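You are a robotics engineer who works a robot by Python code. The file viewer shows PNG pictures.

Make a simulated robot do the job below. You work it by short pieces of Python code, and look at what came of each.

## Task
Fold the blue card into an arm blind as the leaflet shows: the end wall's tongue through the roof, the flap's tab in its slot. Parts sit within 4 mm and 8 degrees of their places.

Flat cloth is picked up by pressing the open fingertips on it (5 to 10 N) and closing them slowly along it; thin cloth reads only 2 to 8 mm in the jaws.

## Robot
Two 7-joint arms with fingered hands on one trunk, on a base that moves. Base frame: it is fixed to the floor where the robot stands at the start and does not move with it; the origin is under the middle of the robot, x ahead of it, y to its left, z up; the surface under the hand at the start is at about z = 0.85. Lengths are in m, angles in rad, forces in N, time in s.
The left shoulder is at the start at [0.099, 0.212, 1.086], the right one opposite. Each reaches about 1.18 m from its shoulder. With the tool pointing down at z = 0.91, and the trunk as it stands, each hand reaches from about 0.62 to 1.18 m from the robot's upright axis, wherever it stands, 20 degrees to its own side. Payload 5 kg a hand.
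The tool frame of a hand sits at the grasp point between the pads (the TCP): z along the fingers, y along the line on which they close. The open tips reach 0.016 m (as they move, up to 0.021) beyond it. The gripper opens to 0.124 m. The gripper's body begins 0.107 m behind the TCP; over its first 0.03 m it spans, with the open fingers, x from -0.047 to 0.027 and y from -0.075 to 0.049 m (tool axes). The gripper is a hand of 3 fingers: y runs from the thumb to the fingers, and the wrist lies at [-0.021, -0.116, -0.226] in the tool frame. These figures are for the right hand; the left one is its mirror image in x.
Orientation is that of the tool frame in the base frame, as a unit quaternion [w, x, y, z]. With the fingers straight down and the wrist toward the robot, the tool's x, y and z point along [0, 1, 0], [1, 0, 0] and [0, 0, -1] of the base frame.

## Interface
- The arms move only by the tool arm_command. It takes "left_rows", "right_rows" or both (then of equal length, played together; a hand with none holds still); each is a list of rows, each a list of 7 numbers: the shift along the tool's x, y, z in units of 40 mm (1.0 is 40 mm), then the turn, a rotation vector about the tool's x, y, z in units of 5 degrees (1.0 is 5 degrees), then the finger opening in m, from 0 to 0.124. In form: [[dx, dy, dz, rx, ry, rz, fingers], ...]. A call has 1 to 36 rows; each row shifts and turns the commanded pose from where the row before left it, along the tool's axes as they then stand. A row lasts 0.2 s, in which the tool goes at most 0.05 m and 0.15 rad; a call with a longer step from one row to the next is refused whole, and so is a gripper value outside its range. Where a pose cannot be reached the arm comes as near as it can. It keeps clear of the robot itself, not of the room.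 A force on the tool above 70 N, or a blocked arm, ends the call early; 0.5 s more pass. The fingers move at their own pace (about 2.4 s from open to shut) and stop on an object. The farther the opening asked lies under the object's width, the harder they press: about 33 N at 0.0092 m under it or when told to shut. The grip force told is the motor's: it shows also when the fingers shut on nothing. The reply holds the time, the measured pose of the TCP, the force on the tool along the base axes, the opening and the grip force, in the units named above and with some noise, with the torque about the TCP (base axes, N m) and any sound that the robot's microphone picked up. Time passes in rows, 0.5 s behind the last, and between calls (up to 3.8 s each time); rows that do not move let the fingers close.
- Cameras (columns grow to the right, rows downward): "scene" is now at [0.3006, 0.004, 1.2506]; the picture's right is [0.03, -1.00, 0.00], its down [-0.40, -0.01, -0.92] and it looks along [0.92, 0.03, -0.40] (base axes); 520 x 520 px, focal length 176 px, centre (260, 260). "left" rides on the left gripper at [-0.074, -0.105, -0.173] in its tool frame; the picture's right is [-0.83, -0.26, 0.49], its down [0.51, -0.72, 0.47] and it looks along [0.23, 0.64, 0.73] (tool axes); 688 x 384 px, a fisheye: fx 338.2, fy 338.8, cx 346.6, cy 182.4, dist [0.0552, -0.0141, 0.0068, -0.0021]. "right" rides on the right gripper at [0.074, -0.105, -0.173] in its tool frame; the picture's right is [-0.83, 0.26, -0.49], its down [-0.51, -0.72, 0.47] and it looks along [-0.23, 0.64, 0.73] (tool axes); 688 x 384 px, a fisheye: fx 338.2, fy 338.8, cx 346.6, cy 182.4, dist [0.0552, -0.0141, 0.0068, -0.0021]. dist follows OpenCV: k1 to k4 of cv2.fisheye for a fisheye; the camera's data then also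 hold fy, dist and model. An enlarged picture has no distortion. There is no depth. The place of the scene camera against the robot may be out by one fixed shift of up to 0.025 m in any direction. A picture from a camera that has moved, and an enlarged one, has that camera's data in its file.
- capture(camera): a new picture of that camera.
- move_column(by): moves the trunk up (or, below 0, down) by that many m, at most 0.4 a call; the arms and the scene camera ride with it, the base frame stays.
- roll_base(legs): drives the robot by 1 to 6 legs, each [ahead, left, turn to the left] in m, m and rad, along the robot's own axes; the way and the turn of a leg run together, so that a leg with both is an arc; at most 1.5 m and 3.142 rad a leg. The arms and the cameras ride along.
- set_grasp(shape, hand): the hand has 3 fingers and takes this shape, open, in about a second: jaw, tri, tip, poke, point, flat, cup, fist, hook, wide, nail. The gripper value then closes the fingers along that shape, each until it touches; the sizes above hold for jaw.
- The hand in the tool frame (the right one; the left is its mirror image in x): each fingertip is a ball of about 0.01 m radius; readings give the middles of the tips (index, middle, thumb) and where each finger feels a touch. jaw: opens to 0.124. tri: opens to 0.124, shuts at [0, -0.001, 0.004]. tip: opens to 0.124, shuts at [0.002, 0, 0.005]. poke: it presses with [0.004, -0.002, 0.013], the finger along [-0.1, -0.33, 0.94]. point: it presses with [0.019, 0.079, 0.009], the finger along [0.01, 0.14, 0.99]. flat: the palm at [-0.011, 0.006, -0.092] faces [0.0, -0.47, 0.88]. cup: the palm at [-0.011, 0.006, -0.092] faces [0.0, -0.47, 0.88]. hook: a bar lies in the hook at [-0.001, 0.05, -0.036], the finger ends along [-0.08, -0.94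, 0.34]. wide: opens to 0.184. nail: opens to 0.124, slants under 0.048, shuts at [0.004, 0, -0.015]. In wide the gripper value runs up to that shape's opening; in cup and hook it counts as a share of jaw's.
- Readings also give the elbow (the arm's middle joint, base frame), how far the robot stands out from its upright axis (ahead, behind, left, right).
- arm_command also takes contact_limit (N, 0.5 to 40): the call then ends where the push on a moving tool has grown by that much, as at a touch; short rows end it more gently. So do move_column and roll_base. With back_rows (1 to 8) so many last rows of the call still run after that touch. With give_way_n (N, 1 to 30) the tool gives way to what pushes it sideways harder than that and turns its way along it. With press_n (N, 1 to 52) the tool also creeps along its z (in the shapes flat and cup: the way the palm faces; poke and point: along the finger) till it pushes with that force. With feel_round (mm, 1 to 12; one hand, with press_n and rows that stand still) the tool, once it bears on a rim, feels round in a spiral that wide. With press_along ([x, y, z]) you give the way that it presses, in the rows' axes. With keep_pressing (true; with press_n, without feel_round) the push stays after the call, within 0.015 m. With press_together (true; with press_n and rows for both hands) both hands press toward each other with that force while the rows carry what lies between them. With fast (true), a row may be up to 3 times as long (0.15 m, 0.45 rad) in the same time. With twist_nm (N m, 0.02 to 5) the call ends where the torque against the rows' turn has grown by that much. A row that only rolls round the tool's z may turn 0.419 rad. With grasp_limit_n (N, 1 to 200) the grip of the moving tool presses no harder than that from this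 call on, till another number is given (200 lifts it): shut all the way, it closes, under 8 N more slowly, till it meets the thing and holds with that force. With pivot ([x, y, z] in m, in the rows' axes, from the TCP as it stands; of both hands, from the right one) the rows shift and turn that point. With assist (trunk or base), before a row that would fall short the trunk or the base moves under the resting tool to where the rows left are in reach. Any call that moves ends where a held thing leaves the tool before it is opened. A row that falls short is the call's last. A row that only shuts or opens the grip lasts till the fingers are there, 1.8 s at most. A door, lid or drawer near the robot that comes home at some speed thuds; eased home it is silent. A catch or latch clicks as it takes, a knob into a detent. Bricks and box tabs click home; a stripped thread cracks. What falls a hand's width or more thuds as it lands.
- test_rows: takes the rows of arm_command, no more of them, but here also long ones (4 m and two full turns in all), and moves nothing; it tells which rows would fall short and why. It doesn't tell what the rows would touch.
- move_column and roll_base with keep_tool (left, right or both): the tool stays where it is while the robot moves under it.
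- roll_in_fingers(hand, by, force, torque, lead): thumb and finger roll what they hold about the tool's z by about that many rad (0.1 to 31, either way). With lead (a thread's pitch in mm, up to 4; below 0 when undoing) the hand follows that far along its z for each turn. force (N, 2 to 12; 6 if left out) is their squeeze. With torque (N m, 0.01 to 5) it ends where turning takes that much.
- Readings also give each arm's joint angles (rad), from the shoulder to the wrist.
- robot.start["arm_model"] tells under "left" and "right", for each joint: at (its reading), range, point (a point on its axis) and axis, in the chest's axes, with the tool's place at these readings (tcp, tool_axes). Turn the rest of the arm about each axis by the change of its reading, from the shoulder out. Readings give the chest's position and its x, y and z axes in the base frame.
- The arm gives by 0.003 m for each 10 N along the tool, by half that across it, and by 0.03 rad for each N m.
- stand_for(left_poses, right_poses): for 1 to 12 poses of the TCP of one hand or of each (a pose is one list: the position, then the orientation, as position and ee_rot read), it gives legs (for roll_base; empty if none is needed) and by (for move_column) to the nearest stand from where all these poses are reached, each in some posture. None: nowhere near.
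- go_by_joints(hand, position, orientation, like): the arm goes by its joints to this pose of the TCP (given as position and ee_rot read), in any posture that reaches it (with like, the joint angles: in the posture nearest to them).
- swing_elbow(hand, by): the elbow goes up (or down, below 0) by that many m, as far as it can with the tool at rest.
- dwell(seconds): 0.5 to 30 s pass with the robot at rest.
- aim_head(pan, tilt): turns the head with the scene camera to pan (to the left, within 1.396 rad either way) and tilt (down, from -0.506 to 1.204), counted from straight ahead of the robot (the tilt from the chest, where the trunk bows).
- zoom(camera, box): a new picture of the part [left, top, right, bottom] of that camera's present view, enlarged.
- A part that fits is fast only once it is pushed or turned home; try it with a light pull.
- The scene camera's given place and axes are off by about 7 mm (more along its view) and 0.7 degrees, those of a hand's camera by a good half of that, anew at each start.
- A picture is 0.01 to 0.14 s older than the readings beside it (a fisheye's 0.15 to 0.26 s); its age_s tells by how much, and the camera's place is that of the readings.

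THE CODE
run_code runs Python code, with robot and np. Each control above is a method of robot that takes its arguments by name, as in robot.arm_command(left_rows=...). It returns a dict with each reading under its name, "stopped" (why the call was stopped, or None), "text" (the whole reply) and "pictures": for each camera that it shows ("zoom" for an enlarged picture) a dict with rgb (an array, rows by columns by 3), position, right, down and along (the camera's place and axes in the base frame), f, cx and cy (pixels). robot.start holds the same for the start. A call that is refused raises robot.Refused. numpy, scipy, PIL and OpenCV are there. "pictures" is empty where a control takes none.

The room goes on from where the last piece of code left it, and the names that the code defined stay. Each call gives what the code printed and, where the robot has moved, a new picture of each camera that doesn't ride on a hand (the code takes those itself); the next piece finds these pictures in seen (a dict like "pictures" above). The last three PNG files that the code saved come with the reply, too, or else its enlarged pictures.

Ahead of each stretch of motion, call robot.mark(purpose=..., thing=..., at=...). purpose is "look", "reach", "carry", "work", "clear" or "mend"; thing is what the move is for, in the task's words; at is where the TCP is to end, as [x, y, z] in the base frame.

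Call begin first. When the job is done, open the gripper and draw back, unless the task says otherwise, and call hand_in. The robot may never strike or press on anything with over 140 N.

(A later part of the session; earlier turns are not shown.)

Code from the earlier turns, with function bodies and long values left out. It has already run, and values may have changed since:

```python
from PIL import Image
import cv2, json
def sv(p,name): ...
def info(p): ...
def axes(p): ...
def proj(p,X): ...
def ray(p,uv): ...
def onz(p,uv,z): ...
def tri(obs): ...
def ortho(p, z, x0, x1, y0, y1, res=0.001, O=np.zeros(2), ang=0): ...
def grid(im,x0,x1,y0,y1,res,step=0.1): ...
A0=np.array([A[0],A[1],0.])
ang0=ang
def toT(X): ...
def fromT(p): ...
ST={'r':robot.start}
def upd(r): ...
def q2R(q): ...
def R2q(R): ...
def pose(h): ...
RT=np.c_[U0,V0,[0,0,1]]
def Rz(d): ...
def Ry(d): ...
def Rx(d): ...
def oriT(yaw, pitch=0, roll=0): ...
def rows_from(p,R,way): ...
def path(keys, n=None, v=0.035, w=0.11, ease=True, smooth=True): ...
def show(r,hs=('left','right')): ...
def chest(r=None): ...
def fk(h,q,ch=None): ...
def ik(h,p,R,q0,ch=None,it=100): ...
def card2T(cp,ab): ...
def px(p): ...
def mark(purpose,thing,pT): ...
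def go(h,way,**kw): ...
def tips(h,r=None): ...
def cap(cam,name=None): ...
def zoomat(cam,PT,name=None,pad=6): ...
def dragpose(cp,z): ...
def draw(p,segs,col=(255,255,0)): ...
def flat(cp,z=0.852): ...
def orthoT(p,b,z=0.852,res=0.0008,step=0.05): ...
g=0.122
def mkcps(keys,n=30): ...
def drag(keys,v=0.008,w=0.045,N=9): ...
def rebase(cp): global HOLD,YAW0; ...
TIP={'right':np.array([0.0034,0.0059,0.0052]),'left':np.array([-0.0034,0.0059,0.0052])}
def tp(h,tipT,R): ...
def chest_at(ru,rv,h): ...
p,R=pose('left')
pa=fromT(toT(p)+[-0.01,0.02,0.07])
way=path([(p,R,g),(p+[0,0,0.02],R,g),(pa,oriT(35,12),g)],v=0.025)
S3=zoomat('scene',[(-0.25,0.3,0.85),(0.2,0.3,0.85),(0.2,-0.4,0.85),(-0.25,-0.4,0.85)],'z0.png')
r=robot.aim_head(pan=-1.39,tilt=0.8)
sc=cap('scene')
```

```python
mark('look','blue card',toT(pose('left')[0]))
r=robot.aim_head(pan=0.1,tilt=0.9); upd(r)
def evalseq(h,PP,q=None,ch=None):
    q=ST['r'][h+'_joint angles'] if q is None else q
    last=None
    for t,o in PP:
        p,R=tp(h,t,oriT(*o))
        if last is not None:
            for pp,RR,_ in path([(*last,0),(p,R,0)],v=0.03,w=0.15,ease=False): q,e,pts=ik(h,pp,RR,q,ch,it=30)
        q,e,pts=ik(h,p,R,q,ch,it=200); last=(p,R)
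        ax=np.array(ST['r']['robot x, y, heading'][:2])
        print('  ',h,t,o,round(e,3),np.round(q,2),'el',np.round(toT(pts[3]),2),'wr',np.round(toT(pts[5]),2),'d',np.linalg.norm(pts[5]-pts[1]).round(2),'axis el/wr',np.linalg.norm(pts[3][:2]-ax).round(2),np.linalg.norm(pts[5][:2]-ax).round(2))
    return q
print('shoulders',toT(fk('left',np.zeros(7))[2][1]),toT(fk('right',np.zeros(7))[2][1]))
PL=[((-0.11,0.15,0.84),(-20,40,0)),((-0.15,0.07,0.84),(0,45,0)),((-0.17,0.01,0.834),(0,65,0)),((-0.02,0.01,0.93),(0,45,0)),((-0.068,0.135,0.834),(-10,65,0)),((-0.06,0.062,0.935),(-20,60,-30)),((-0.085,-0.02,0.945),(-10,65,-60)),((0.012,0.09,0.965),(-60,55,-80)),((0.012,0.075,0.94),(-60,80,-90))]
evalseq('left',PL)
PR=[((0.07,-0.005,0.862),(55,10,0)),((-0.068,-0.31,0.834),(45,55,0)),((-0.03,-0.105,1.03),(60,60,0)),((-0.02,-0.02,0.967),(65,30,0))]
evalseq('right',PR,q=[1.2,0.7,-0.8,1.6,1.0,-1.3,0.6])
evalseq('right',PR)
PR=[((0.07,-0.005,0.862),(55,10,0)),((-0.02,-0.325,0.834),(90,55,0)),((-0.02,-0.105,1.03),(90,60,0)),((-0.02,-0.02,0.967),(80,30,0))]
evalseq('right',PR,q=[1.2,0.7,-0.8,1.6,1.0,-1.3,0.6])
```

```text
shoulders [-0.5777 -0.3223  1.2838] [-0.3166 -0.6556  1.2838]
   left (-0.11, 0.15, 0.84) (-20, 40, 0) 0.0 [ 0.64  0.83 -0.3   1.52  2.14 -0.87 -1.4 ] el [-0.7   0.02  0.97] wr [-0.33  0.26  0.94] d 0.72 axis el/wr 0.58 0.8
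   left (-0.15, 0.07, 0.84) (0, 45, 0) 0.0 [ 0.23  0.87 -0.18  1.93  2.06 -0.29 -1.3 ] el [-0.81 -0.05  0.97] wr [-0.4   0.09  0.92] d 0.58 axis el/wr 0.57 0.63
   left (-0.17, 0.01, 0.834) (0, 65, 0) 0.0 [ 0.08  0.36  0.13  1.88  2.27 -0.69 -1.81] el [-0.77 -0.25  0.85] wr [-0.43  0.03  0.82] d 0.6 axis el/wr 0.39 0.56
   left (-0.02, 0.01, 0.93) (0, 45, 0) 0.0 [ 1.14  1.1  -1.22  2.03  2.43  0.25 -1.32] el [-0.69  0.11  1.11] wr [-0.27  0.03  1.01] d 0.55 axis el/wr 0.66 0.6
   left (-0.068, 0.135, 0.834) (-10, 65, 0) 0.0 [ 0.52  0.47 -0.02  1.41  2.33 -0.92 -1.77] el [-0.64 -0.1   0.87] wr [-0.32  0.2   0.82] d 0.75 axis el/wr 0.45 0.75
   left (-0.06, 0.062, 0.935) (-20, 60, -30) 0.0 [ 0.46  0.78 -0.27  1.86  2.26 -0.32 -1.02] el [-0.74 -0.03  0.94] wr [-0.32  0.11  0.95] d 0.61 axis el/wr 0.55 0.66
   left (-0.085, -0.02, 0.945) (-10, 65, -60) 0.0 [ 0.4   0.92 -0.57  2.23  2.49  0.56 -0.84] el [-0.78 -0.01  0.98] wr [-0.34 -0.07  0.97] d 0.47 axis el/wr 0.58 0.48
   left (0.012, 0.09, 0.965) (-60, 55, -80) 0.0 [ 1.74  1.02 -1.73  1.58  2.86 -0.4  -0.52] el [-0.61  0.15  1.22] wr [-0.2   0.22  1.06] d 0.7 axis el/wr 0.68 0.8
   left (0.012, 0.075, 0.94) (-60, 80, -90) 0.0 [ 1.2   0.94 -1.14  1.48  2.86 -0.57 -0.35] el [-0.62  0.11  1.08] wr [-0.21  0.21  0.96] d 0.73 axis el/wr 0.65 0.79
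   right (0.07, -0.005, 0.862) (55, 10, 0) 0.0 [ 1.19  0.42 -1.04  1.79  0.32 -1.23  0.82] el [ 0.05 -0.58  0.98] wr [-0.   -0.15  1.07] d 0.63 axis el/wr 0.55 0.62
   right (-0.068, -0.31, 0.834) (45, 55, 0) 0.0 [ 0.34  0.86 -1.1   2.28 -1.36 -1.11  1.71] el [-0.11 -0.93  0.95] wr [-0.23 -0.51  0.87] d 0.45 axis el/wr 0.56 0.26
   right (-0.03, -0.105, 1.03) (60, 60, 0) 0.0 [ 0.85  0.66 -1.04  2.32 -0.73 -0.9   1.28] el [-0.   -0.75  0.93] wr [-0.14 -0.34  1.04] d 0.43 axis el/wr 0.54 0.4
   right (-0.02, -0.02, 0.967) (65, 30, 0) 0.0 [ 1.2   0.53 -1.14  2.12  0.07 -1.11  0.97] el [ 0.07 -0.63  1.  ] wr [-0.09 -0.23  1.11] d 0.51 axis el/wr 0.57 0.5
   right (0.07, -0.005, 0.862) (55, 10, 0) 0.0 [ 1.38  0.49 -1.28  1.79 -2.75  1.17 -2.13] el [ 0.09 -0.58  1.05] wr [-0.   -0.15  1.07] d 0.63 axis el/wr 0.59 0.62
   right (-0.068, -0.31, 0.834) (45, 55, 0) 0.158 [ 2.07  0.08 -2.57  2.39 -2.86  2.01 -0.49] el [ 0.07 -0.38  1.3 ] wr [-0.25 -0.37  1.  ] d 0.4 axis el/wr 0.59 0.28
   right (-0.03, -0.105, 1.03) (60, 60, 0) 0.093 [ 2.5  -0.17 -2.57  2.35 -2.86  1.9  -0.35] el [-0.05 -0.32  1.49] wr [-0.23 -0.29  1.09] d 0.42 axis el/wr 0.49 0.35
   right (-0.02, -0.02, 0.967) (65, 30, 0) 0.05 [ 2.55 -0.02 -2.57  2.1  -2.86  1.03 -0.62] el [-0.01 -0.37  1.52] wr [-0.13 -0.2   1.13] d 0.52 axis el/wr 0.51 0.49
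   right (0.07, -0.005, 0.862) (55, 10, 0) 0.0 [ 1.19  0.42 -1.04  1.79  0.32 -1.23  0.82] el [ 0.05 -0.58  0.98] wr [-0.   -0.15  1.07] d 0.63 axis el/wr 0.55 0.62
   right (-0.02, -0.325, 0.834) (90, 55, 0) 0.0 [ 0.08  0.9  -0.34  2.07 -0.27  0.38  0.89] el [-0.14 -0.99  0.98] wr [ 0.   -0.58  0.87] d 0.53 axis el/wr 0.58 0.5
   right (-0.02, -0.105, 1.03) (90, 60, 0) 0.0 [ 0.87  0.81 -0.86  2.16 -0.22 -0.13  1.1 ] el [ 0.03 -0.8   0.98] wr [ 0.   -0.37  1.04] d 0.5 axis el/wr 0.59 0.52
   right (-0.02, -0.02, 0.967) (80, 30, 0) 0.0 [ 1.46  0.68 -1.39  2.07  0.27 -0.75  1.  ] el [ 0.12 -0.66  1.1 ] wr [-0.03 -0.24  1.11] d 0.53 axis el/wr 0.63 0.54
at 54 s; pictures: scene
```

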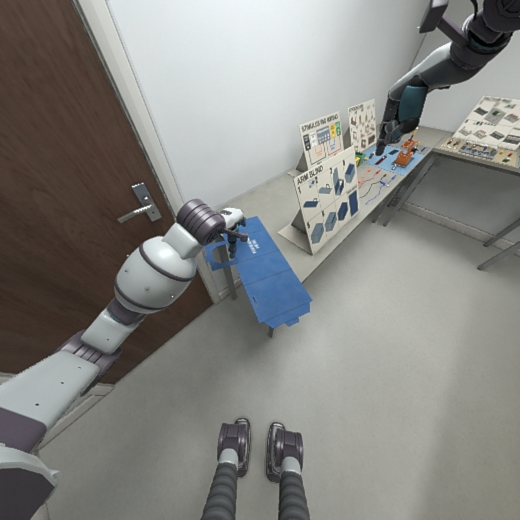

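```python
CAPS_R=[('idx3',(0.0034,0.0059,0.0052),(0.006,0.014,-0.018),0.0105),('idx2',(0.006,0.014,-0.018),(0.009,0.026,-0.045),0.012),('idx1',(0.009,0.026,-0.045),(0.012,0.036,-0.095),0.014),
('mid1',(-0.016,0.036,-0.095),(-0.016,0.036,-0.045),0.014),('mid2',(-0.016,0.036,-0.045),(-0.015,0.014,-0.036),0.012),('mid3',(-0.015,0.014,-0.036),(-0.0136,-0.004,-0.051),0.011),
('th1',(0.005,-0.045,-0.11),(0.005,-0.048,-0.052),0.022),('th2',(0.005,-0.048,-0.048),(0.015,-0.022,-0.04),0.015),('th3',(0.015,-0.022,-0.04),(0.015,0,-0.045),0.011),
('palm',(-0.003,0.022,-0.115),(-0.012,-0.06,-0.17),0.033),('flange',(-0.021,-0.075,-0.175),(-0.021,-0.09,-0.19),0.045),('wrist',(-0.021,-0.116,-0.226),(-0.021,-0.125,-0.238),0.06),
('cam',(0.077,-0.113,-0.182),(0.079,-0.118,-0.19),0.022),('brk',(0.07,-0.11,-0.19),(0.01,-0.1,-0.2),0.012)]
def spheres(h,p,R,skip=()):
    C=[];rr=[];nm=[]
    for n,a,b,r_ in CAPS_R:
        if n in skip: continue
        a=np.array(a);b=np.array(b); k=max(2,int(np.linalg.norm(a-b)/0.006)+1)
        c=np.linspace(a,b,k)*([1,1,1] if h=='right' else [-1,1,1]); C.append(c);rr+=[r_]*k;nm+=[n]*k
    return toT(p+np.concatenate(C)@R.T),np.array(rr),nm
POLY={'floor':[(0.245,0),(0.384,0),(0.384,0.179),(0.245,0.179)],
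'B':[(0.384,0),(0.4865,0),(0.4865,0.193),(0.384,0.193)],'A':[(0.1425,0),(0.245,0),(0.245,0.193),(0.1425,0.193)],
'roof':[(0,0),(0.1425,0),(0.1425,0.193),(0,0.193)],'flap':[(0,0.013),(0,0.18),(-0.0295,0.163),(-0.0295,0.03)],
'tab':[(-0.0295,0.074),(-0.0295,0.119),(-0.0345,0.1192),(-0.043,0.115),(-0.043,0.078),(-0.0345,0.0738)],
'end':[(0.2475,0.179),(0.383,0.179),(0.383,0.281),(0.330,0.281),(0.330,0.287),(0.327,0.2905),(0.304,0.2905),(0.301,0.287),(0.301,0.281),(0.2475,0.281)]}
HOLES={'end':[(0.268,0.190),(0.362,0.190),(0.362,0.239),(0.3425,0.2625),(0.288,0.2625),(0.268,0.239)],'roof':[(0.0555,0.1763),(0.0903,0.1763),(0.0903,0.1805),(0.0555,0.1805)],'B':[(0.454,0.0715),(0.4605,0.0715),(0.4605,0.1205),(0.454,0.1205)]}
CHAIN={'floor':[],'B':[('B',0.384,1)],'end':[('end',None,0)],'A':[('A',0.245,-1)],'roof':[('roof',0.1425,-1),('A',0.245,-1)],'flap':[('flap',0,-1),('roof',0.1425,-1),('A',0.245,-1)],'tab':[('tab',-0.0295,-1),('flap',0,-1),('roof',0.1425,-1),('A',0.245,-1)]}
ZC=0.851
def fold(panel,ab,an,cp,off=0.0):
    ab=np.atleast_2d(np.array(ab,float)); X=np.c_[ab,np.full(len(ab),off)]
    for n,a0,sg in CHAIN[panel]:
        t=an.get(n,0)
        if n=='end': o=np.array([0,0.179,0]); X=(X-o)@Rx(t).T+o
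        else: o=np.array([a0,0,0]); X=(X-o)@Ry(-sg*t).T+o
    return np.c_[card2T(cp,X[:,:2]),X[:,2]+ZC]
SAMP={}
for k,pl_ in POLY.items():
    P=np.array(pl_); gx,gy=np.meshgrid(np.linspace(P[:,0].min(),P[:,0].max(),int(np.ptp(P[:,0])/0.004)+2),np.linspace(P[:,1].min(),P[:,1].max(),int(np.ptp(P[:,1])/0.004)+2))
    G=np.c_[gx.ravel(),gy.ravel()]
    ins=lambda Q,x: cv2.pointPolygonTest((np.array(Q)*1000).astype(np.float32),(float(x[0]*1000),float(x[1]*1000)),True)
    SAMP[k]=np.array([x for x in G if ins(P,x)>=-0.01 and not(k=='end' and ins(HOLES[k],x)>0)])
from scipy.spatial import cKDTree
LG=np.array([(u,-0.235+0.152*s,0.855+0.272*s) for u in np.arange(0.137,0.56,0.01) for s in np.linspace(0,1,32)]+[(u,v,0.854) for u in np.arange(0.137,0.3,0.01) for v in np.arange(-0.235,-0.03,0.01)])
HG=np.array([(u,0.265,z) for u in np.arange(-0.33,-0.17,0.01) for z in (0.99,1.01,1.03)]+[(-0.19,v,1.01) for v in np.arange(0.265,0.33,0.01)])
KL,KH=cKDTree(LG),cKDTree(HG)
def clear(h,p,R,an,cp,other=None,skip=('idx3',)):
    C,rr,nm=spheres(h,p,R); out={}
    m=np.array([n not in skip for n in nm])
    def put(k,d,mask=None):
        d=d-rr
        if mask is not None: d=np.where(mask,d,9)
        i=d.argmin(); out[k]=(int(round(d[i]*1000)),nm[i])
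    for k in POLY: put(k,cKDTree(fold(k,SAMP[k],an,cp)).query(C)[0],m)
    put('table',np.linalg.norm(np.c_[np.maximum(-0.045-C[:,0],0),np.maximum(-0.267-C[:,1],0),np.maximum(C[:,2]-0.85,0)],axis=1))
    put('leaflet',KL.query(C)[0]); put('handle',KH.query(C)[0]); put('wall',0.305-C[:,1])
    if other is not None:
        C2,r2,_=spheres('left' if h=='right' else 'right',*other); put('other',(np.linalg.norm(C[:,None]-C2[None],axis=2)-r2[None]).min(1))
    return {k:v for k,v in out.items() if v[0]<45}
def edges(an,cp):
    S=[fold(k,POLY[k]+POLY[k][:1],an,cp) for k in POLY]+[fold(k,HOLES[k]+HOLES[k][:1],an,cp) for k in HOLES]
    return S
# the right wrist's flip
q0=np.array(ST['r']['right_joint angles'])
pf,Rf=tp('right',(0.03,-0.2,1.17),oriT(55,15))
qf,e,_=ik('right',pf,Rf,[1.6,0.7,-1.0,1.9,0.6,-1.4,0.8],it=300); print(qf,e)
for s_ in np.linspace(0,1,11):
    pp,RR,pts,_=fk('right',q0+(qf-q0)*s_); print(np.round(toT(pp),2),clear('right',pp,RR,{},(0.009,-0.005,66.5)))
```

```text
[ 1.5628  0.7975 -0.8975  2.3918  0.8126 -1.6001  1.0029] 1.1170224092520561e-05
[ 0.21 -0.27  1.23] {}
[ 0.1  -0.19  1.25] {}
[-0.   -0.15  1.32] {}
[-0.06 -0.14  1.41] {}
[-0.07 -0.14  1.5 ] {}
[-0.02 -0.14  1.54] {}
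[ 0.04 -0.13  1.53] {}
[ 0.09 -0.12  1.46] {}
[ 0.1  -0.13  1.37] {}
[ 0.08 -0.15  1.26] {}
[ 0.03 -0.21  1.17] {}
at 54 s; pictures: none, as the robot has not moved
```

```python
def check(h,way,an,cp,other=None,every=3,skip=('idx3',)):
    for i in sorted(set(list(range(0,len(way),every))+[len(way)-1])):
        a=an[i] if isinstance(an,list) else an
        c=clear(h,way[i][0],way[i][1],a,cp,other,skip)
        if c: print(i,np.round(toT(way[i][0]+way[i][1]@TIP[h]),3),c)
def tpath(h,keys,**kw):
    # keys: list of (tipT, R); the path is laid through the fingertip
    p,R=pose(h); K=[(p+R@TIP[h],R,0.0)]+[(fromT(np.array(t,float)),RR,0.0) for t,RR in keys]
    return [(a-b@TIP[h],b,0.0) for a,b,_ in path(K,**kw)]
def tipT(h): p,R=pose(h); return toT(p+R@TIP[h])
def test(h,way): p,R=pose(h); print(robot.test_rows(**{h+'_rows':rows_from(p,R,way)})['text'].split('\n')[0:3])
cpn=np.array([0.010,-0.004,66.5])
mark('reach','end wall',[-0.125,0.085,0.89])
r=robot.set_grasp(shape='poke',hand='left'); upd(r); print(r['left_fingertips'])
way=tpath('left',[((-0.125,0.085,0.89),oriT(-3,50))],w=0.12)
check('left',way,{},cpn); test('left',way)
r=go('left',way)
mark('reach','blue card',[0.065,-0.005,0.867])
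r=robot.go_by_joints(hand='right',position=[float(x) for x in pf],orientation=R2q(Rf),like=[float(x) for x in qf]); show(r,('right',))
pl3=cap('left'); Image.fromarray(draw(pl3,edges({},cpn))).save('l.png')
pr3=cap('right'); Image.fromarray(draw(pr3,edges({},cpn))).save('r.png')
```

```text
[[-0.0044, 0.0066, 0.0054], [0.0127, -0.0028, -0.0536], [-0.0183, 0.0003, -0.0435]]
6 [-0.104  0.063  0.9  ] {'end': (39, 'th1')}
9 [-0.125  0.085  0.89 ] {'end': (30, 'th1')}
['every row is in reach', 'left fingertips at the last pose, as now bent (base frame): [[0.614, 0.292, 0.891], [0.589, 0.339, 0.922], [0.574, 0.311, 0.915]]']
t 58.2 stopped: None
left T [-0.1344  0.0897  0.8889] F_T [-0.6397 -0.0277 -0.6   ] gap 0.0 elbowT [-0.79    0.0755  1.1155] q [0.71, 1.223, -0.85, 1.902, 0.752, 0.307, 0.29]
  | left joints allow a turn about the tool's z of: [4.189, -2.793]
  | stops so far: 1
t 63.8 stopped: None
right T [ 0.0289 -0.2083  1.1743] F_T [ 0.4891 -0.1039 -0.8   ] gap 0.0001 elbowT [ 0.1512 -0.7238  1.2179] q [1.712, 0.867, -1.072, 2.395, 0.845, -1.503, 1.093]
  | stops so far: 1
at 64 s; pictures: scene, l.png, r.png
```

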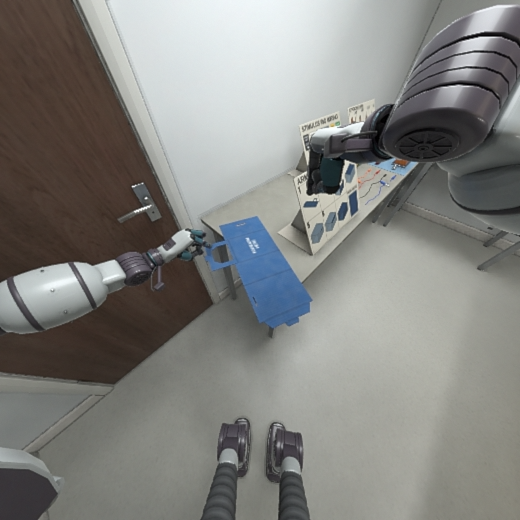

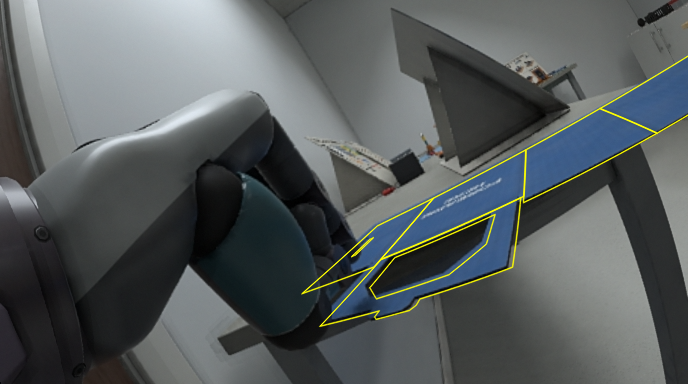

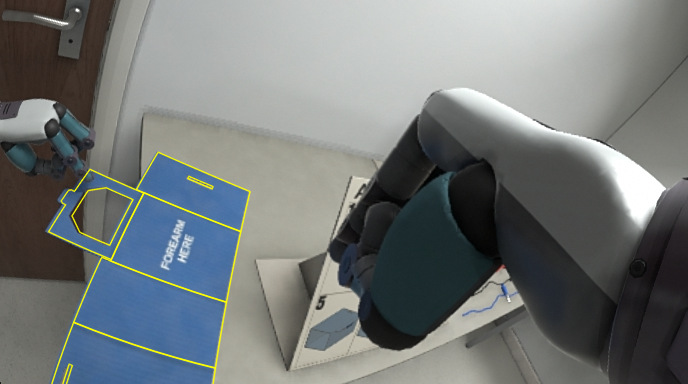

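```python
def both(wl,wr,**kw):
    n=max(len(wl),len(wr)); wl=wl+[wl[-1]]*(n-len(wl)); wr=wr+[wr[-1]]*(n-len(wr))
    r=robot.arm_command(left_rows=rows_from(*pose('left'),wl),right_rows=rows_from(*pose('right'),wr),**kw); show(r); return r
PV=np.array([0.31,0.045]); Pt=card2T(cpn,PV); print(Pt)
RH=oriT(60,17)
wr=tpath('right',[((Pt[0]-0.005,Pt[1]-0.03,0.96),RH),((*Pt,0.868),RH)],v=0.04)
E0=card2T(cpn,(0.383+0.019,0.258)); print(E0)
RL=oriT(-8,50)
wl=tpath('left',[((E0[0]-0.003,E0[1],0.878),RL),((*E0,0.846),RL)],n=len(wr))
check('right',wr,{},cpn); check('left',wl,{},cpn,skip=()); test('right',wr); test('left',wl)
mark('reach','blue card',[*Pt,0.867])
r=both(wl,wr)
def press(h,N,n=4,dirT=(0,0,-1),keep=True):
    p,R=pose(h); return go(h,[(p,R,0.0)]*n,press_n=N,press_along=[float(x) for x in R.T@(RT@np.array(dirT,float))],keep_pressing=keep)
r=press('right',3,n=6); print(tipT('right'),r['right_fingertips'])
pr3=cap('right'); Image.fromarray(draw(pr3,edges({},cpn))).save('r.png')
```

```text
[ 0.0554 -0.0287]
[-0.1032  0.1406]
9 [ 0.055 -0.033  0.884] {'table': (24, 'idx3')}
10 [ 0.055 -0.029  0.868] {'floor': (30, 'idx2'), 'A': (34, 'th1'), 'table': (8, 'idx3')}
0 [-0.124  0.092  0.89 ] {'end': (28, 'idx3')}
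3 [-0.113  0.126  0.886] {'end': (25, 'idx3')}
6 [-0.106  0.141  0.878] {'end': (22, 'idx3'), 'handle': (30, 'wrist'), 'wall': (43, 'wrist')}
9 [-0.104  0.141  0.852] {'end': (8, 'idx3'), 'wall': (42, 'wrist')}
10 [-0.103  0.141  0.846] {'end': (7, 'idx3'), 'wall': (43, 'wrist')}
['every row is in reach', 'right fingertips at the last pose, as now bent (base frame): [[0.668, 0.087, 0.866], [0.654, 0.063, 0.923], [0.648, 0.083, 0.916]]']
['every row is in reach', 'left fingertips at the last pose, as now bent (base frame): [[0.664, 0.32, 0.844], [0.645, 0.369, 0.878], [0.632, 0.352, 0.873]]']
t 66.5 stopped: None
left T [-0.1094  0.1451  0.8444] F_T [-0.0753 -0.0658  0.1   ] gap 0.0 elbowT [-0.7282  0.0943  1.105 ] q [0.997, 1.15, -1.143, 1.62, 0.438, 0.506, 0.634]
right T [ 0.0539 -0.0353  0.868 ] F_T [ 0.6492  0.1688 -0.1   ] gap 0.0001 elbowT [ 0.1007 -0.6253  1.0519] q [1.361, 0.586, -1.344, 1.897, 0.272, -1.037, 1.07]
  | left joints allow a turn about the tool's z of: [4.189, -0.524]
  | right joints allow a turn about the tool's z of: [1.92, -0.873]
  | stops so far: 1
t 67.9 stopped: None
right T [ 0.0535 -0.0356  0.8648] F_T [-1.2145 -1.1937  2.9   ] gap 0.0001 elbowT [ 0.1004 -0.6316  1.0515] q [1.354, 0.585, -1.344, 1.892, 0.264, -1.03, 1.072]
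  | left_mean force: [-0.02, -0.06, 0.05]
  | right_mean force: [0.05, 0.03, 0.82]
  | right_touch: [[0.0077, 0.0051, 0.0138], -, -]
  | right joints allow a turn about the tool's z of: [1.396, -0.873]
  | stops so far: 1
[ 0.0541 -0.0277  0.8616] [[0.0041, 0.0013, 0.0039], [-0.0132, -0.0044, -0.0564], [0.0087, -0.0053, -0.049]]
at 68 s; pictures: scene, r.png
```

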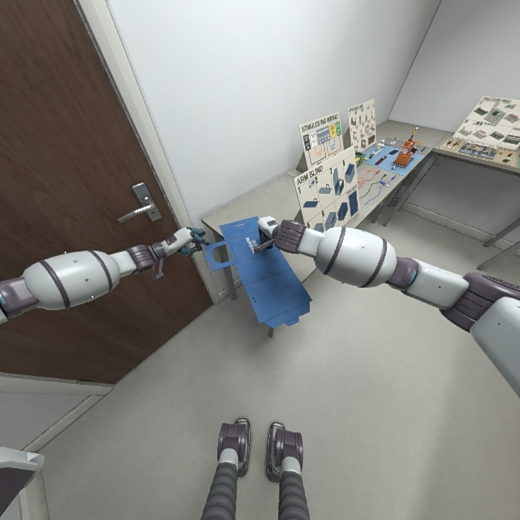

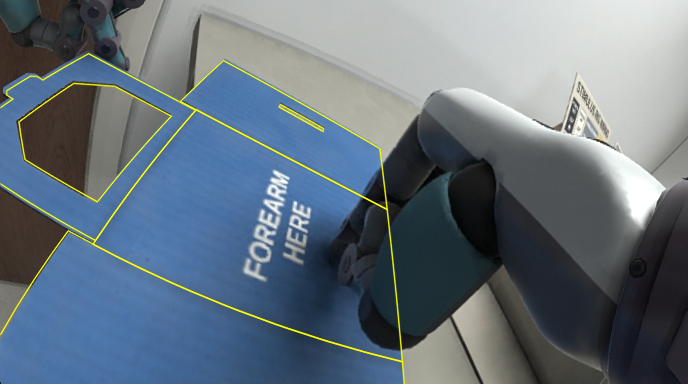

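```python
print(ST['r']['left_fingertips'])
TIP['left']=np.array(ST['r']['left_fingertips'][0]); TIP['right']=np.array([0.0041,0.0013,0.004])
print(tipT('left'),tipT('right'))
Pt=tipT('right')[:2]
def about(cp,P,d): c=P+Rz(d)[:2,:2]@(np.array(cp[:2])-P); return np.array([*c,cp[2]+d])
ks=[]
for d in np.linspace(0,24,7):
    cp=about(cpn,Pt,d); ks.append(((*card2T(cp,(0.383+0.0105,0.258)),0.846),oriT(-8+d*0.45,50)))
way=tpath('left',ks,v=0.011); print(len(way),ks[-1][0])
mark('work','blue card',ks[-1][0])
r=go('left',way)
cpe=about(cpn,Pt,24); print(cpe)
pr3=cap('right'); Image.fromarray(draw(pr3,edges({},cpe))).save('r.png')
S3=zoomat('scene',flat(cpe),pad=15); Image.fromarray(draw(S3,edges({},cpe))).save('z0.png')
```

```text
[[-0.0049, 0.0016, 0.0042], [0.0136, -0.0047, -0.0562], [-0.0077, -0.0052, -0.0487]]
[-0.1063  0.1398  0.8432] [ 0.0511 -0.0315  0.8614]
11 (np.float64(-0.1598004534829534), np.float64(0.05449475849080062), 0.846)
t 70.6 stopped: None
left T [-0.1653  0.0595  0.8475] F_T [ 0.4796 -0.245   0.    ] gap 0.0 elbowT [-0.8258  0.0305  1.0665] q [0.374, 1.145, -0.583, 1.97, 0.995, 0.283, -0.084]
  | right_touch: [[0.0064, 0.0084, 0.0158], -, -]
  | left joints allow a turn about the tool's z of: [4.014, -0.873]
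  | stops so far: 1
[ 0.0024 -0.0231 90.5   ]
at 71 s; pictures: scene, r.png, z0.png
```

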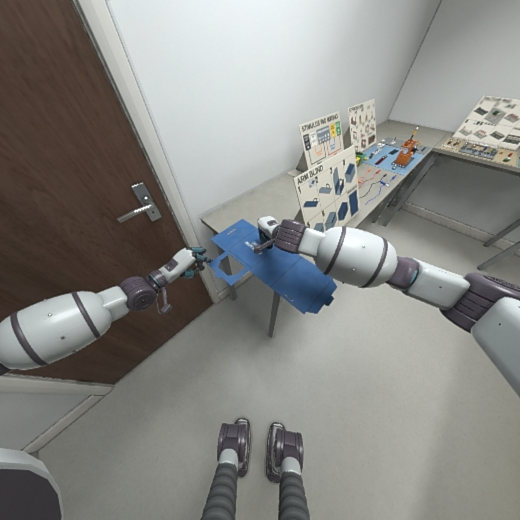

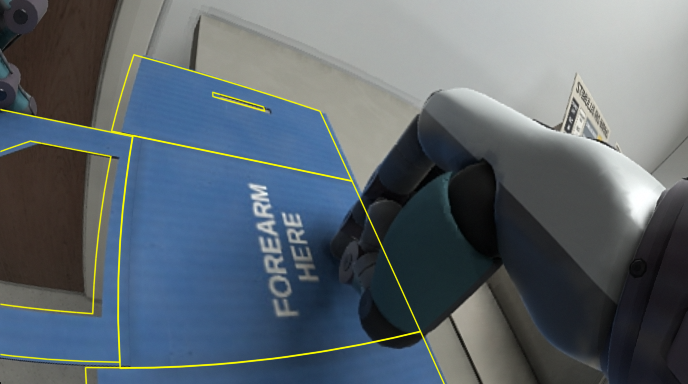

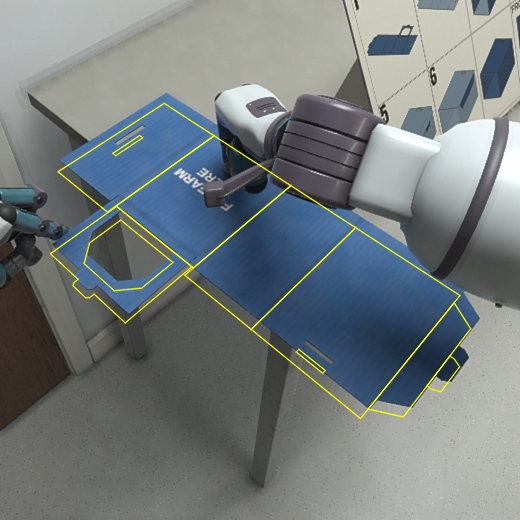

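```python
t0=tipT('right'); p,R=pose('right')
way=tpath('right',[(t0+[0.008,-0.07,0],R)],v=0.007)
mark('work','blue card',t0+[0.008,-0.07,0])
r=go('right',way,press_n=6,press_along=[float(x) for x in R.T@[0,0,-1]],keep_pressing=True)
cpe=np.array([0.014,-0.088,90.5])
pr3=cap('right'); Image.fromarray(draw(pr3,edges({},cpe))).save('r.png')
S3=zoomat('scene',flat(cpe),pad=15); Image.fromarray(draw(S3,edges({},cpe))).save('z0.png')
Image.fromarray(orthoT(pr3,(-0.2,0.16,-0.25,0.15),res=0.0005)).save('o2.png')
```

```text
t 73.4 stopped: None
right T [ 0.0599 -0.105   0.8646] F_T [0.5851 2.3701 6.5   ] gap 0.0001 elbowT [ 0.1006 -0.6991  1.0537] q [1.3, 0.728, -1.314, 2.026, 0.251, -1.012, 1.072]
  | right_touch: [[0.0077, 0.0055, 0.0142], -, -]
  | right joints allow a turn about the tool's z of: [1.396, -0.873]
  | stops so far: 1
at 73 s; pictures: scene, r.png, z0.png, o2.png
```

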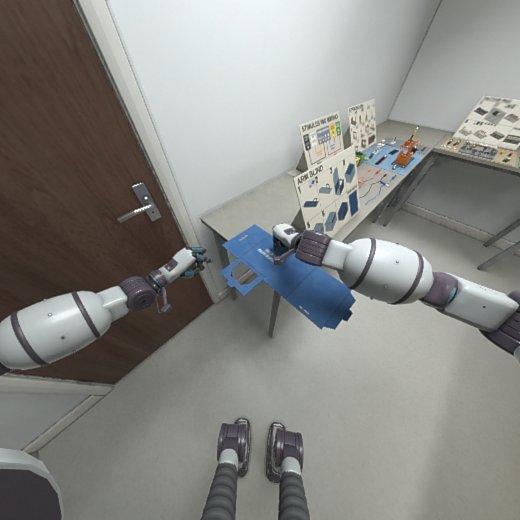

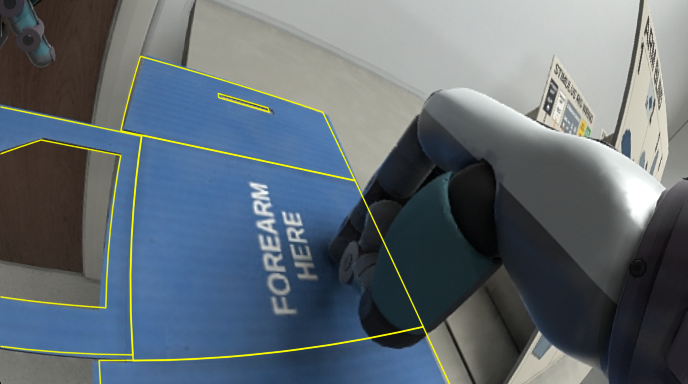

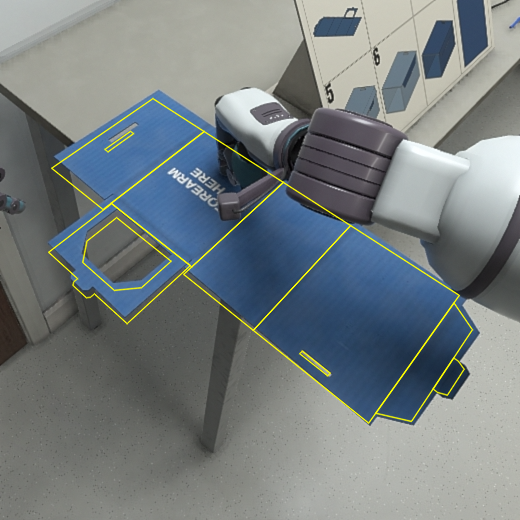

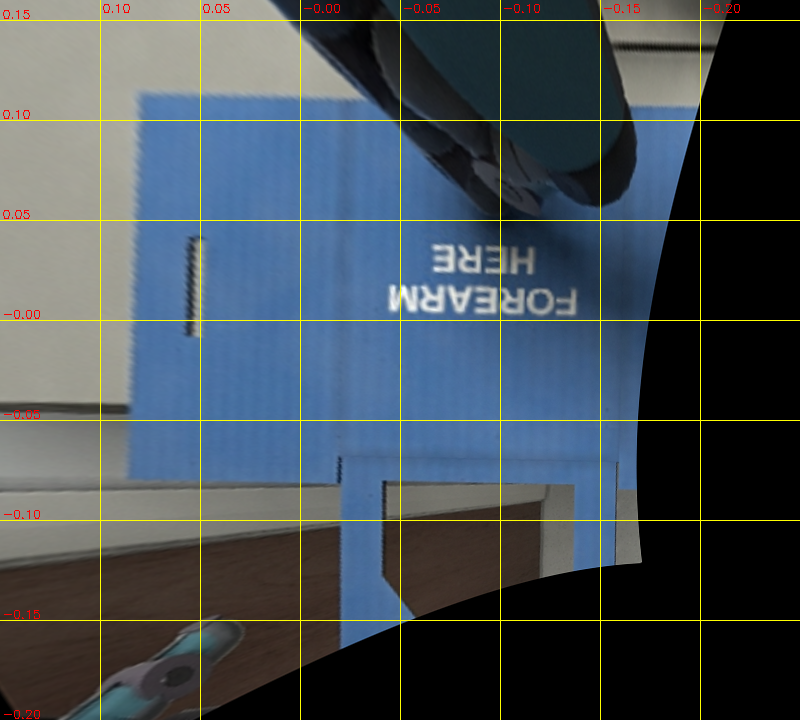

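```python
CP=np.array([0.0135,-0.0885,88.7])
def endpt(psi,r_=0.092,a=0.367):
    return np.r_[card2T(CP,(a,0.179+r_*np.cos(np.radians(psi)))),ZC+r_*np.sin(np.radians(psi))]
RL=oriT(0,63)
t0=tipT('left')
k1=[(t0+[-0.012,0.002,-0.014],oriT(2,55)),(endpt(-14,0.112,0.385),RL),(endpt(-14,0.098),RL)]
w1=tpath('left',k1,v=0.022)
check('left',w1,{},CP,other=pose('right'),every=1,skip=())
psis=np.linspace(-14,93,12)
def arcway(h,pts,**kw):
    K=[(fromT(np.array(t,float)),RR,0.0) for t,RR in pts]
    return [(a-b@TIP[h],b,0.0) for a,b,_ in path(K,**kw)]
w2=arcway('left',[(endpt(ps,np.interp(ps,[-14,30],[0.098,0.092])),oriT(0,np.interp(ps,[-14,93],[63,58]))) for ps in psis],v=0.012)
print(len(w1),len(w2))
an=[{'end':max(0,ps+8)} for ps in np.linspace(-12,93,len(w2))]
check('left',w2,an,CP,other=pose('right'))
print(clear('right',*pose('right'),{'end':125},CP))
test('left',w1+w2)
```

```text
2 [-0.181  0.035  0.827] {'end': (44, 'idx2')}
3 [-0.182  0.01   0.825] {'end': (25, 'idx3')}
4 [-0.177 -0.011  0.824] {'end': (12, 'idx3')}
5 [-0.169 -0.025  0.825] {'end': (4, 'idx3')}
6 [-0.163 -0.032  0.827] {'end': (-2, 'idx2')}
7 17
0 [-0.164 -0.032  0.832] {'end': (-1, 'idx2')}
3 [-0.162 -0.032  0.864] {'end': (2, 'idx2')}
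6 [-0.149 -0.032  0.895] {'end': (4, 'idx2')}
9 [-0.128 -0.033  0.921] {'end': (7, 'idx2')}
12 [-0.099 -0.033  0.938] {'end': (10, 'idx2')}
15 [-0.068 -0.034  0.943] {'end': (13, 'idx2')}
16 [-0.063 -0.034  0.943] {'end': (19, 'idx2')}
{'floor': (23, 'idx2'), 'A': (27, 'th1'), 'end': (14, 'th1'), 'table': (1, 'idx3')}
['every row is in reach', 'left fingertips at the last pose, as now bent (base frame): [[0.582, 0.159, 0.943], [0.554, 0.208, 0.971], [0.543, 0.188, 0.968]]']
at 73 s; pictures: scene
```

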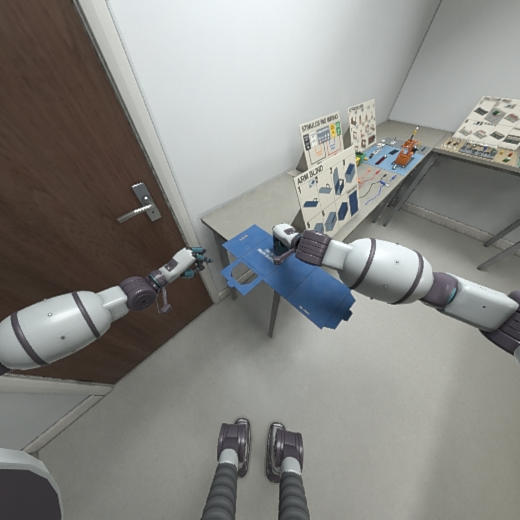

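```python
k1=[(t0+[-0.014,0.002,-0.016],oriT(2,55)),(endpt(-16,0.114,0.385),RL),(endpt(-17,0.099),RL)]
w1=tpath('left',k1,v=0.022)
psis=np.linspace(-17,93,12)
w2=arcway('left',[(endpt(ps,np.interp(ps,[-17,30],[0.099,0.092])),oriT(0,np.interp(ps,[-17,93],[63,58]))) for ps in psis],v=0.012)
mark('work','end wall',endpt(93))
r=go('left',w1+w2+[w2[-1]]*4); print(tipT('left'),r['left_fingertips'],RT.T@r['left_mean force'],RT.T@r['right_mean force'])
pr3=cap('right'); Image.fromarray(draw(pr3,edges({'end':100},CP))).save('r.png')
BOX=[(-0.2,0.1,0.85),(0.12,0.1,0.85),(0.12,-0.2,0.85),(-0.2,-0.2,0.85),(0.0,0.0,1.0)]
S3=zoomat('scene',BOX); sv(S3,'z0.png')
```

```text
t 79.1 stopped: None
left T [-0.0666 -0.0298  0.9429] F_T [ 0.1221 -0.2917  0.    ] gap 0.0 elbowT [-0.7615 -0.0274  0.9521] q [0.408, 0.829, -0.426, 2.107, 1.072, -0.005, -0.318]
  | left_mean force: [-0.45, 0.11, 0.29]
  | left_touch: [[-0.0078, 0.0049, 0.0155], -, -]
  | right_mean force: [1.04, -0.19, 5.98]
  | right_touch: [[0.0088, -0.0016, 0.0126], -, -]
  | left joints allow a turn about the tool's z of: [4.363, -2.793]
  | stops so far: 1
[-0.0622 -0.0347  0.9421] [[-0.0039, 0.0023, 0.0038], [0.0136, -0.0047, -0.0562], [-0.0094, -0.0041, -0.05]] [-0.4113 -0.2132  0.29  ] [0.9082 0.5411 5.98  ]
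at 79 s; pictures: scene, r.png, z0.png
```

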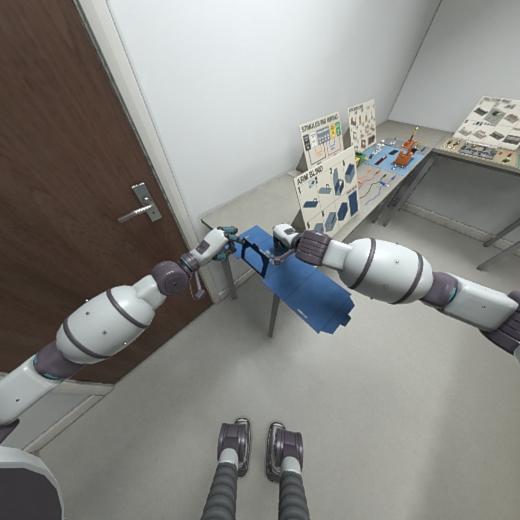

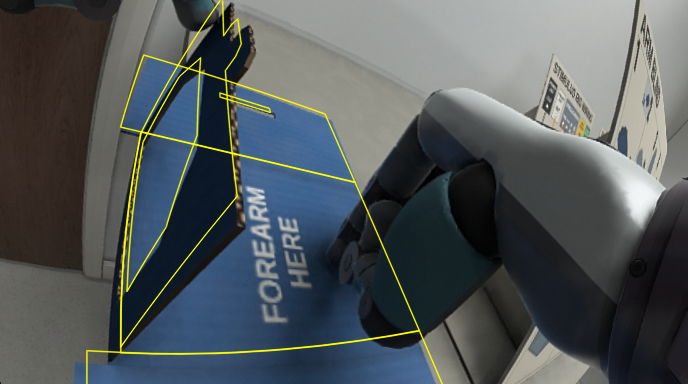

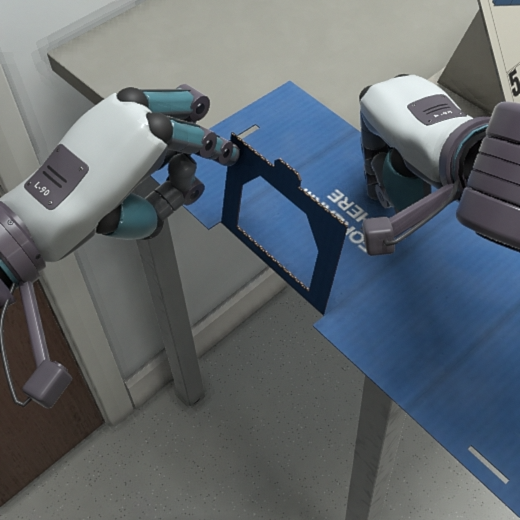

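```python
w=arcway('left',[(endpt(ps),oriT(0,58)) for ps in np.linspace(93,58,5)],v=0.014)
mark('work','end wall',endpt(58))
r=go('left',w+[w[-1]]*2); print(tipT('left'))
pr3=cap('right'); sv(pr3,'r.png')
S3=zoomat('scene',[(-0.13,0.09,0.85),(0.11,0.09,0.85),(-0.13,-0.2,0.85),(-0.07,0.0,0.98)]); sv(S3,'z0.png')
R3=robot.zoom(camera='right',box=[0,0,384,384])['pictures']['zoom']; sv(R3,'z1.png')
```

```text
t 81.2 stopped: None
left T [-0.1207 -0.0283  0.9309] F_T [ 0.9687 -0.3488 -0.3   ] gap 0.0 elbowT [-0.8111 -0.0113  1.0012] q [0.304, 0.977, -0.435, 2.15, 1.115, 0.154, -0.333]
  | left_mean force: [0.15, -0.07, 0.33]
  | right_mean force: [2.06, 0.05, 6.17]
  | right_touch: [[0.0106, -0.0055, 0.0115], -, -]
  | left joints allow a turn about the tool's z of: [4.189, -0.698]
  | stops so far: 1
[-0.1163 -0.0332  0.93  ]
at 81 s; pictures: scene, r.png, z0.png, z1.png
```

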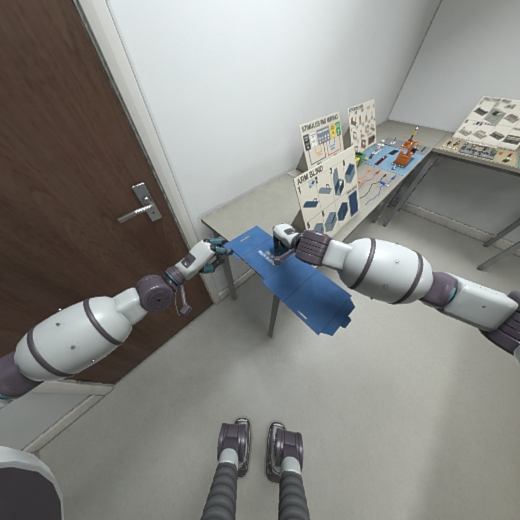

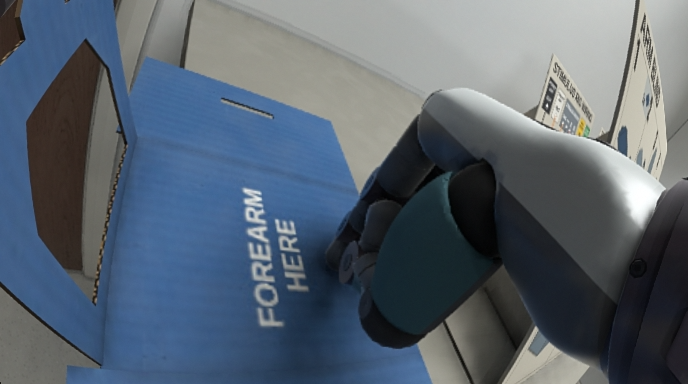

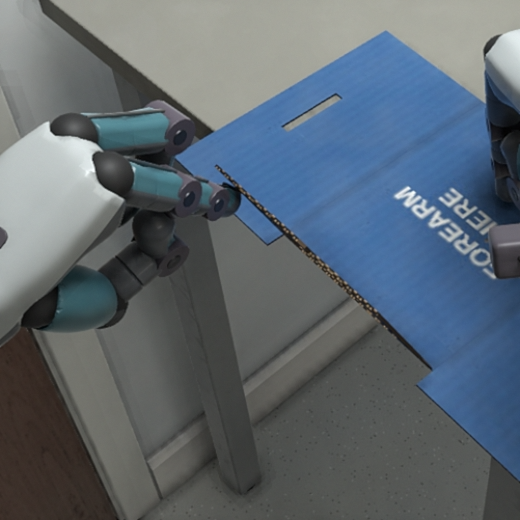

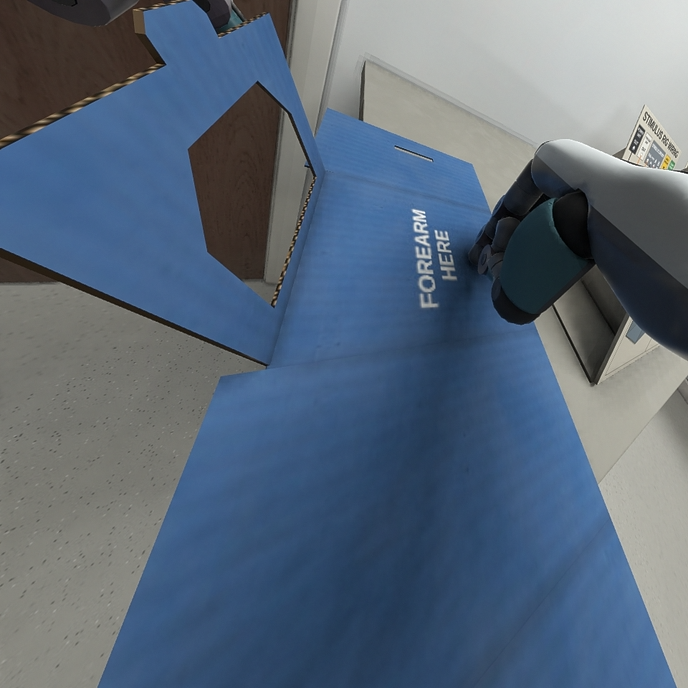

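```python
from scipy.optimize import least_squares
print(ST['r']['right_position'],toT(ST['r']['right_position']),ST['r']['right_fingertips'],toT(tips('right'))[0],ST['r']['right_ee_rot'],R2q(RH))
def fit(obs,cp,an,free,freecp=True,shift=None):
    # obs: (picture, pixel, panel, (a,b), offset)
    def un(x):
        c=x[:3]*[0.01,0.01,1]+np.array(cp) if freecp else np.array(cp); a=dict(an); a.update({k:x[3+i] for i,k in enumerate(free)}); return c,a,x[3+len(free):]*0.01
    def res(x):
        c,a,s=un(x); out=[]
        for p,uv,pn,ab,off in obs:
            X=fromT(fold(pn,ab,a,c,off))[0]
            if shift is not None and any(p is q for q in shift): X=X+s
            o,d=ray(p,uv); e=(X-o)-d*((X-o)@d); out+=list(e*1000)
        return np.r_[out,x[:3]*1e-3,s*30]
    x0=np.r_[0,0,0,[an.get(k,0) for k in free],0,0,0].astype(float)
    s=least_squares(res,x0); c,a,sh=un(s.x)
    print('cp',c,{k:round(float(v),1) for k,v in a.items()},'shift',sh,'res mm',np.round(np.linalg.norm(s.fun[:-6].reshape(-1,3),axis=1),1))
    return c,a
obs=[(R3,(220,377),'A',(0.245,0.193),0.001),(R3,(327,109),'B',(0.4865,0.193),0.001),(R3,(472,164),'B',(0.4865,0),0.001),(R3,(269,365),'end',(0.2475,0.179),0.001),(R3,(394,146),'B',(0.4605,0.1205),0.001),(R3,(433,158),'B',(0.4605,0.0715),0.001),
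(R3,(270,15),'end',(0.383,0.281),0.001),(R3,(259,81),'end',(0.3425,0.2625),0.001),(R3,(188,149),'end',(0.288,0.2625),0.001),(R3,(207,254),'end',(0.268,0.239),0.001),(R3,(273,307),'end',(0.268,0.19),0.001),(R3,(166,65),'end',(0.301,0.281),0.001)]
CP2,AN=fit(obs,CP,{'end':66},['end'])
Image.fromarray(draw(R3,edges(AN,CP2))).save('z1.png')
```

```text
[0.6296, 0.0236, 0.8647] [ 0.0623 -0.1056  0.8647] [[0.0062, -0.0078, -0.0007], [-0.0132, -0.0044, -0.0564], [0.0081, -0.0033, -0.0508]] [ 0.0531 -0.1091  0.8631] [0.083, 0.574, 0.805, 0.122] [0.08598034801593016, 0.5753079419994929, 0.8044707265362897, 0.12022895563690887]
cp [ 0.0081 -0.0994 86.2142] {'end': 67.5} shift [0. 0. 0.] res mm [0.5 0.8 0.7 0.6 0.5 2.  0.7 1.2 0.5 1.7 0.6 0.9]
at 81 s; pictures: z1.png
```

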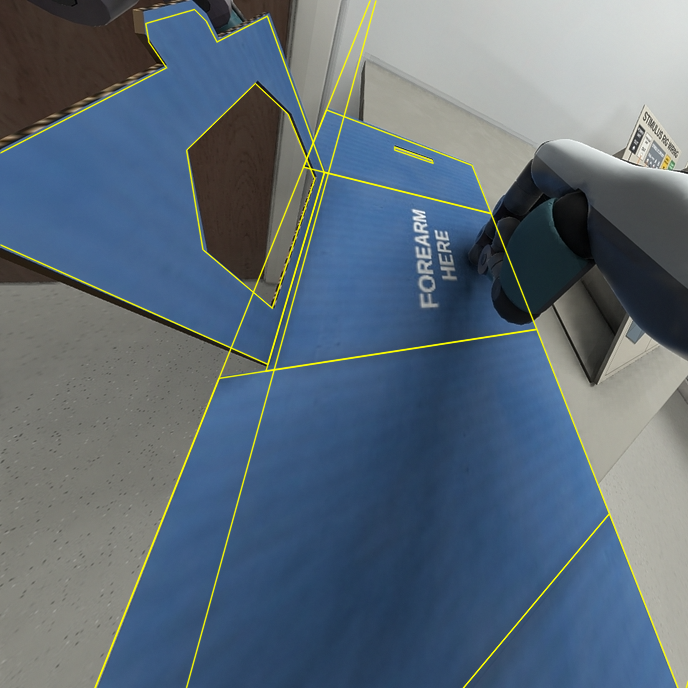

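```python
print(ST['r']['text'])
```

```text
time_s: 81.2
left_position: [0.5426, 0.2022, 0.9309]
left_ee_rot: [0.44, 0.796, 0.362, 0.204]
left_force: [0.5, -0.9, -0.3]
left_mean force: [0.15, -0.07, 0.33]
left_wrist_torque: [0.03, 0.02, 0.01]
left_finger_gap: 0.0
left_gripper_force: 0.1
left_shape: poke
left_fingertips: [[-0.0042, 0.0012, 0.0042], [0.0136, -0.0047, -0.0562], [-0.0085, -0.0041, -0.0509]]
left_joint angles: [0.304, 0.977, -0.435, 2.15, 1.115, 0.154, -0.333]
left_elbow: [0.0338, 0.6692, 1.0012]
right_position: [0.6296, 0.0236, 0.8647]
right_ee_rot: [0.083, 0.574, 0.805, 0.122]
right_force: [1.4, 0.5, 5.5]
right_mean force: [2.06, 0.05, 6.17]
right_still pressing with: 6
right_wrist_torque: [0.07, -0.01, -0.02]
right_finger_gap: 0.0001
right_gripper_force: 0.1
right_shape: poke
right_fingertips: [[0.0062, -0.0078, -0.0007], [-0.0132, -0.0044, -0.0564], [0.0081, -0.0033, -0.0508]]
right_touch: [[0.0106, -0.0055, 0.0115], -, -]
right_joint angles: [1.297, 0.728, -1.314, 2.025, 0.251, -1.012, 1.07]
right_elbow: [0.2677, -0.4491, 1.0543]
left joints allow a turn about the tool's z of: [4.189, -0.698]
trunk travel left (down, up): [-0.475, 0.088]
robot x, y, heading: [-0.0657, 0.0753, -0.052]
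stands out: [0.747, 0.26, 0.697, 0.588]
chest position: [-0.0247, 0.073, 1.2927]
chest axes: [[0.9202, -0.0493, -0.3884], [0.0534, 0.9986, -0.0001], [0.3878, -0.0207, 0.9215]]
head pan, tilt: [0.099, 0.899]
stops so far: 1
at 81 s; pictures: none, as the robot has not moved
```

```python
CP=CP2
p,R=pose('right'); tip=tips('right')[0]
RH=oriT(60,24); loc=R.T@(tip-p)
way=[(a-b@loc,b,0.0) for a,b,_ in path([(tip,R,0),(tip,RH,0)],n=3)]
mark('work','end wall',endpt(93))
r=go('right',way,press_n=4,press_along=[float(x) for x in R.T@[0,0,-1]],keep_pressing=True); print(r['right_fingertips'])
w=tpath('left',[(endpt(ps),oriT(0,58)) for ps in np.linspace(66,93,4)],v=0.014)
r=go('left',w)
for i in range(3):
    r=robot.dwell(seconds=4); upd(r); print(RT.T@r['left_mean force'],r.get('left_touch'),r['left_fingertips'][0],RT.T@r['right_mean force'],r['right_fingertips'][0])
R3=robot.zoom(camera='right',box=[0,0,384,384])['pictures']['zoom']
def draw(p,segs,col=(255,255,0)):
    im=np.ascontiguousarray(np.asarray(p['rgb']).astype(np.uint8)).copy()
    for sg in segs:
        sg=np.asarray(sg,float); pts=fromT(np.concatenate([np.linspace(sg[i],sg[i+1],10) for i in range(len(sg)-1)]))
        ok=(pts-np.array(p['position']))@np.array(p['along'])>0.02; uv=proj(p,pts)
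        for i in range(len(pts)-1):
            if ok[i] and ok[i+1] and np.abs(uv[i:i+2]).max()<5000: cv2.line(im,tuple((uv[i]*16).astype(int).tolist()),tuple((uv[i+1]*16).astype(int).tolist()),col,1,cv2.LINE_AA,4)
    return im
Image.fromarray(draw(R3,edges({'end':100},CP))).save('z1.png')
```

```text
t 82.2 stopped: None
right T [ 0.0623 -0.1061  0.8645] F_T [ 0.6865 -0.3298  3.2   ] gap 0.0001 elbowT [ 0.0886 -0.7177  1.0375] q [1.222, 0.744, -1.288, 2.047, 0.068, -0.96, 1.138]
  | right_touch: [[0.0112, -0.0093, 0.0107], -, -]
  | right joints allow a turn about the tool's z of: [2.269, -1.222]
  | stops so far: 1
[[0.0068, -0.0097, -0.0008], [-0.0132, -0.0044, -0.0564], [0.0081, -0.0033, -0.0508]]
t 83.8 stopped: None
left T [-0.0715 -0.0363  0.9443] F_T [-0.6769  0.4709  0.7   ] gap 0.0 elbowT [-0.7663 -0.0467  0.9438] q [0.372, 0.801, -0.394, 2.124, 1.103, -0.019, -0.386]
  | left_touch: [[-0.0093, 0.006, 0.0145], -, -]
  | right_touch: [[0.0095, -0.0066, 0.0106], -, -]
  | left joints allow a turn about the tool's z of: [4.363, -0.524]
  | stops so far: 1
[-0.4985  0.0691  0.04  ] [[-0.0077, 0.0061, 0.0153], None, None] [-0.0037, 0.001, 0.0042] [0.4724 0.1737 3.65  ] [0.0065, -0.0088, -0.0003]
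[-0.301   0.0557 -0.01  ] [[-0.0085, 0.0057, 0.0149], None, None] [-0.0037, 0.001, 0.0042] [0.5703 0.2592 3.86  ] [0.0065, -0.0088, -0.0003]
[-0.2154  0.0641  0.03  ] [[-0.0087, 0.006, 0.0151], None, None] [-0.0057, 0.0011, 0.0042] [0.6304 0.2055 3.74  ] [0.0065, -0.0088, -0.0003]
at 96 s; pictures: scene, z1.png
```

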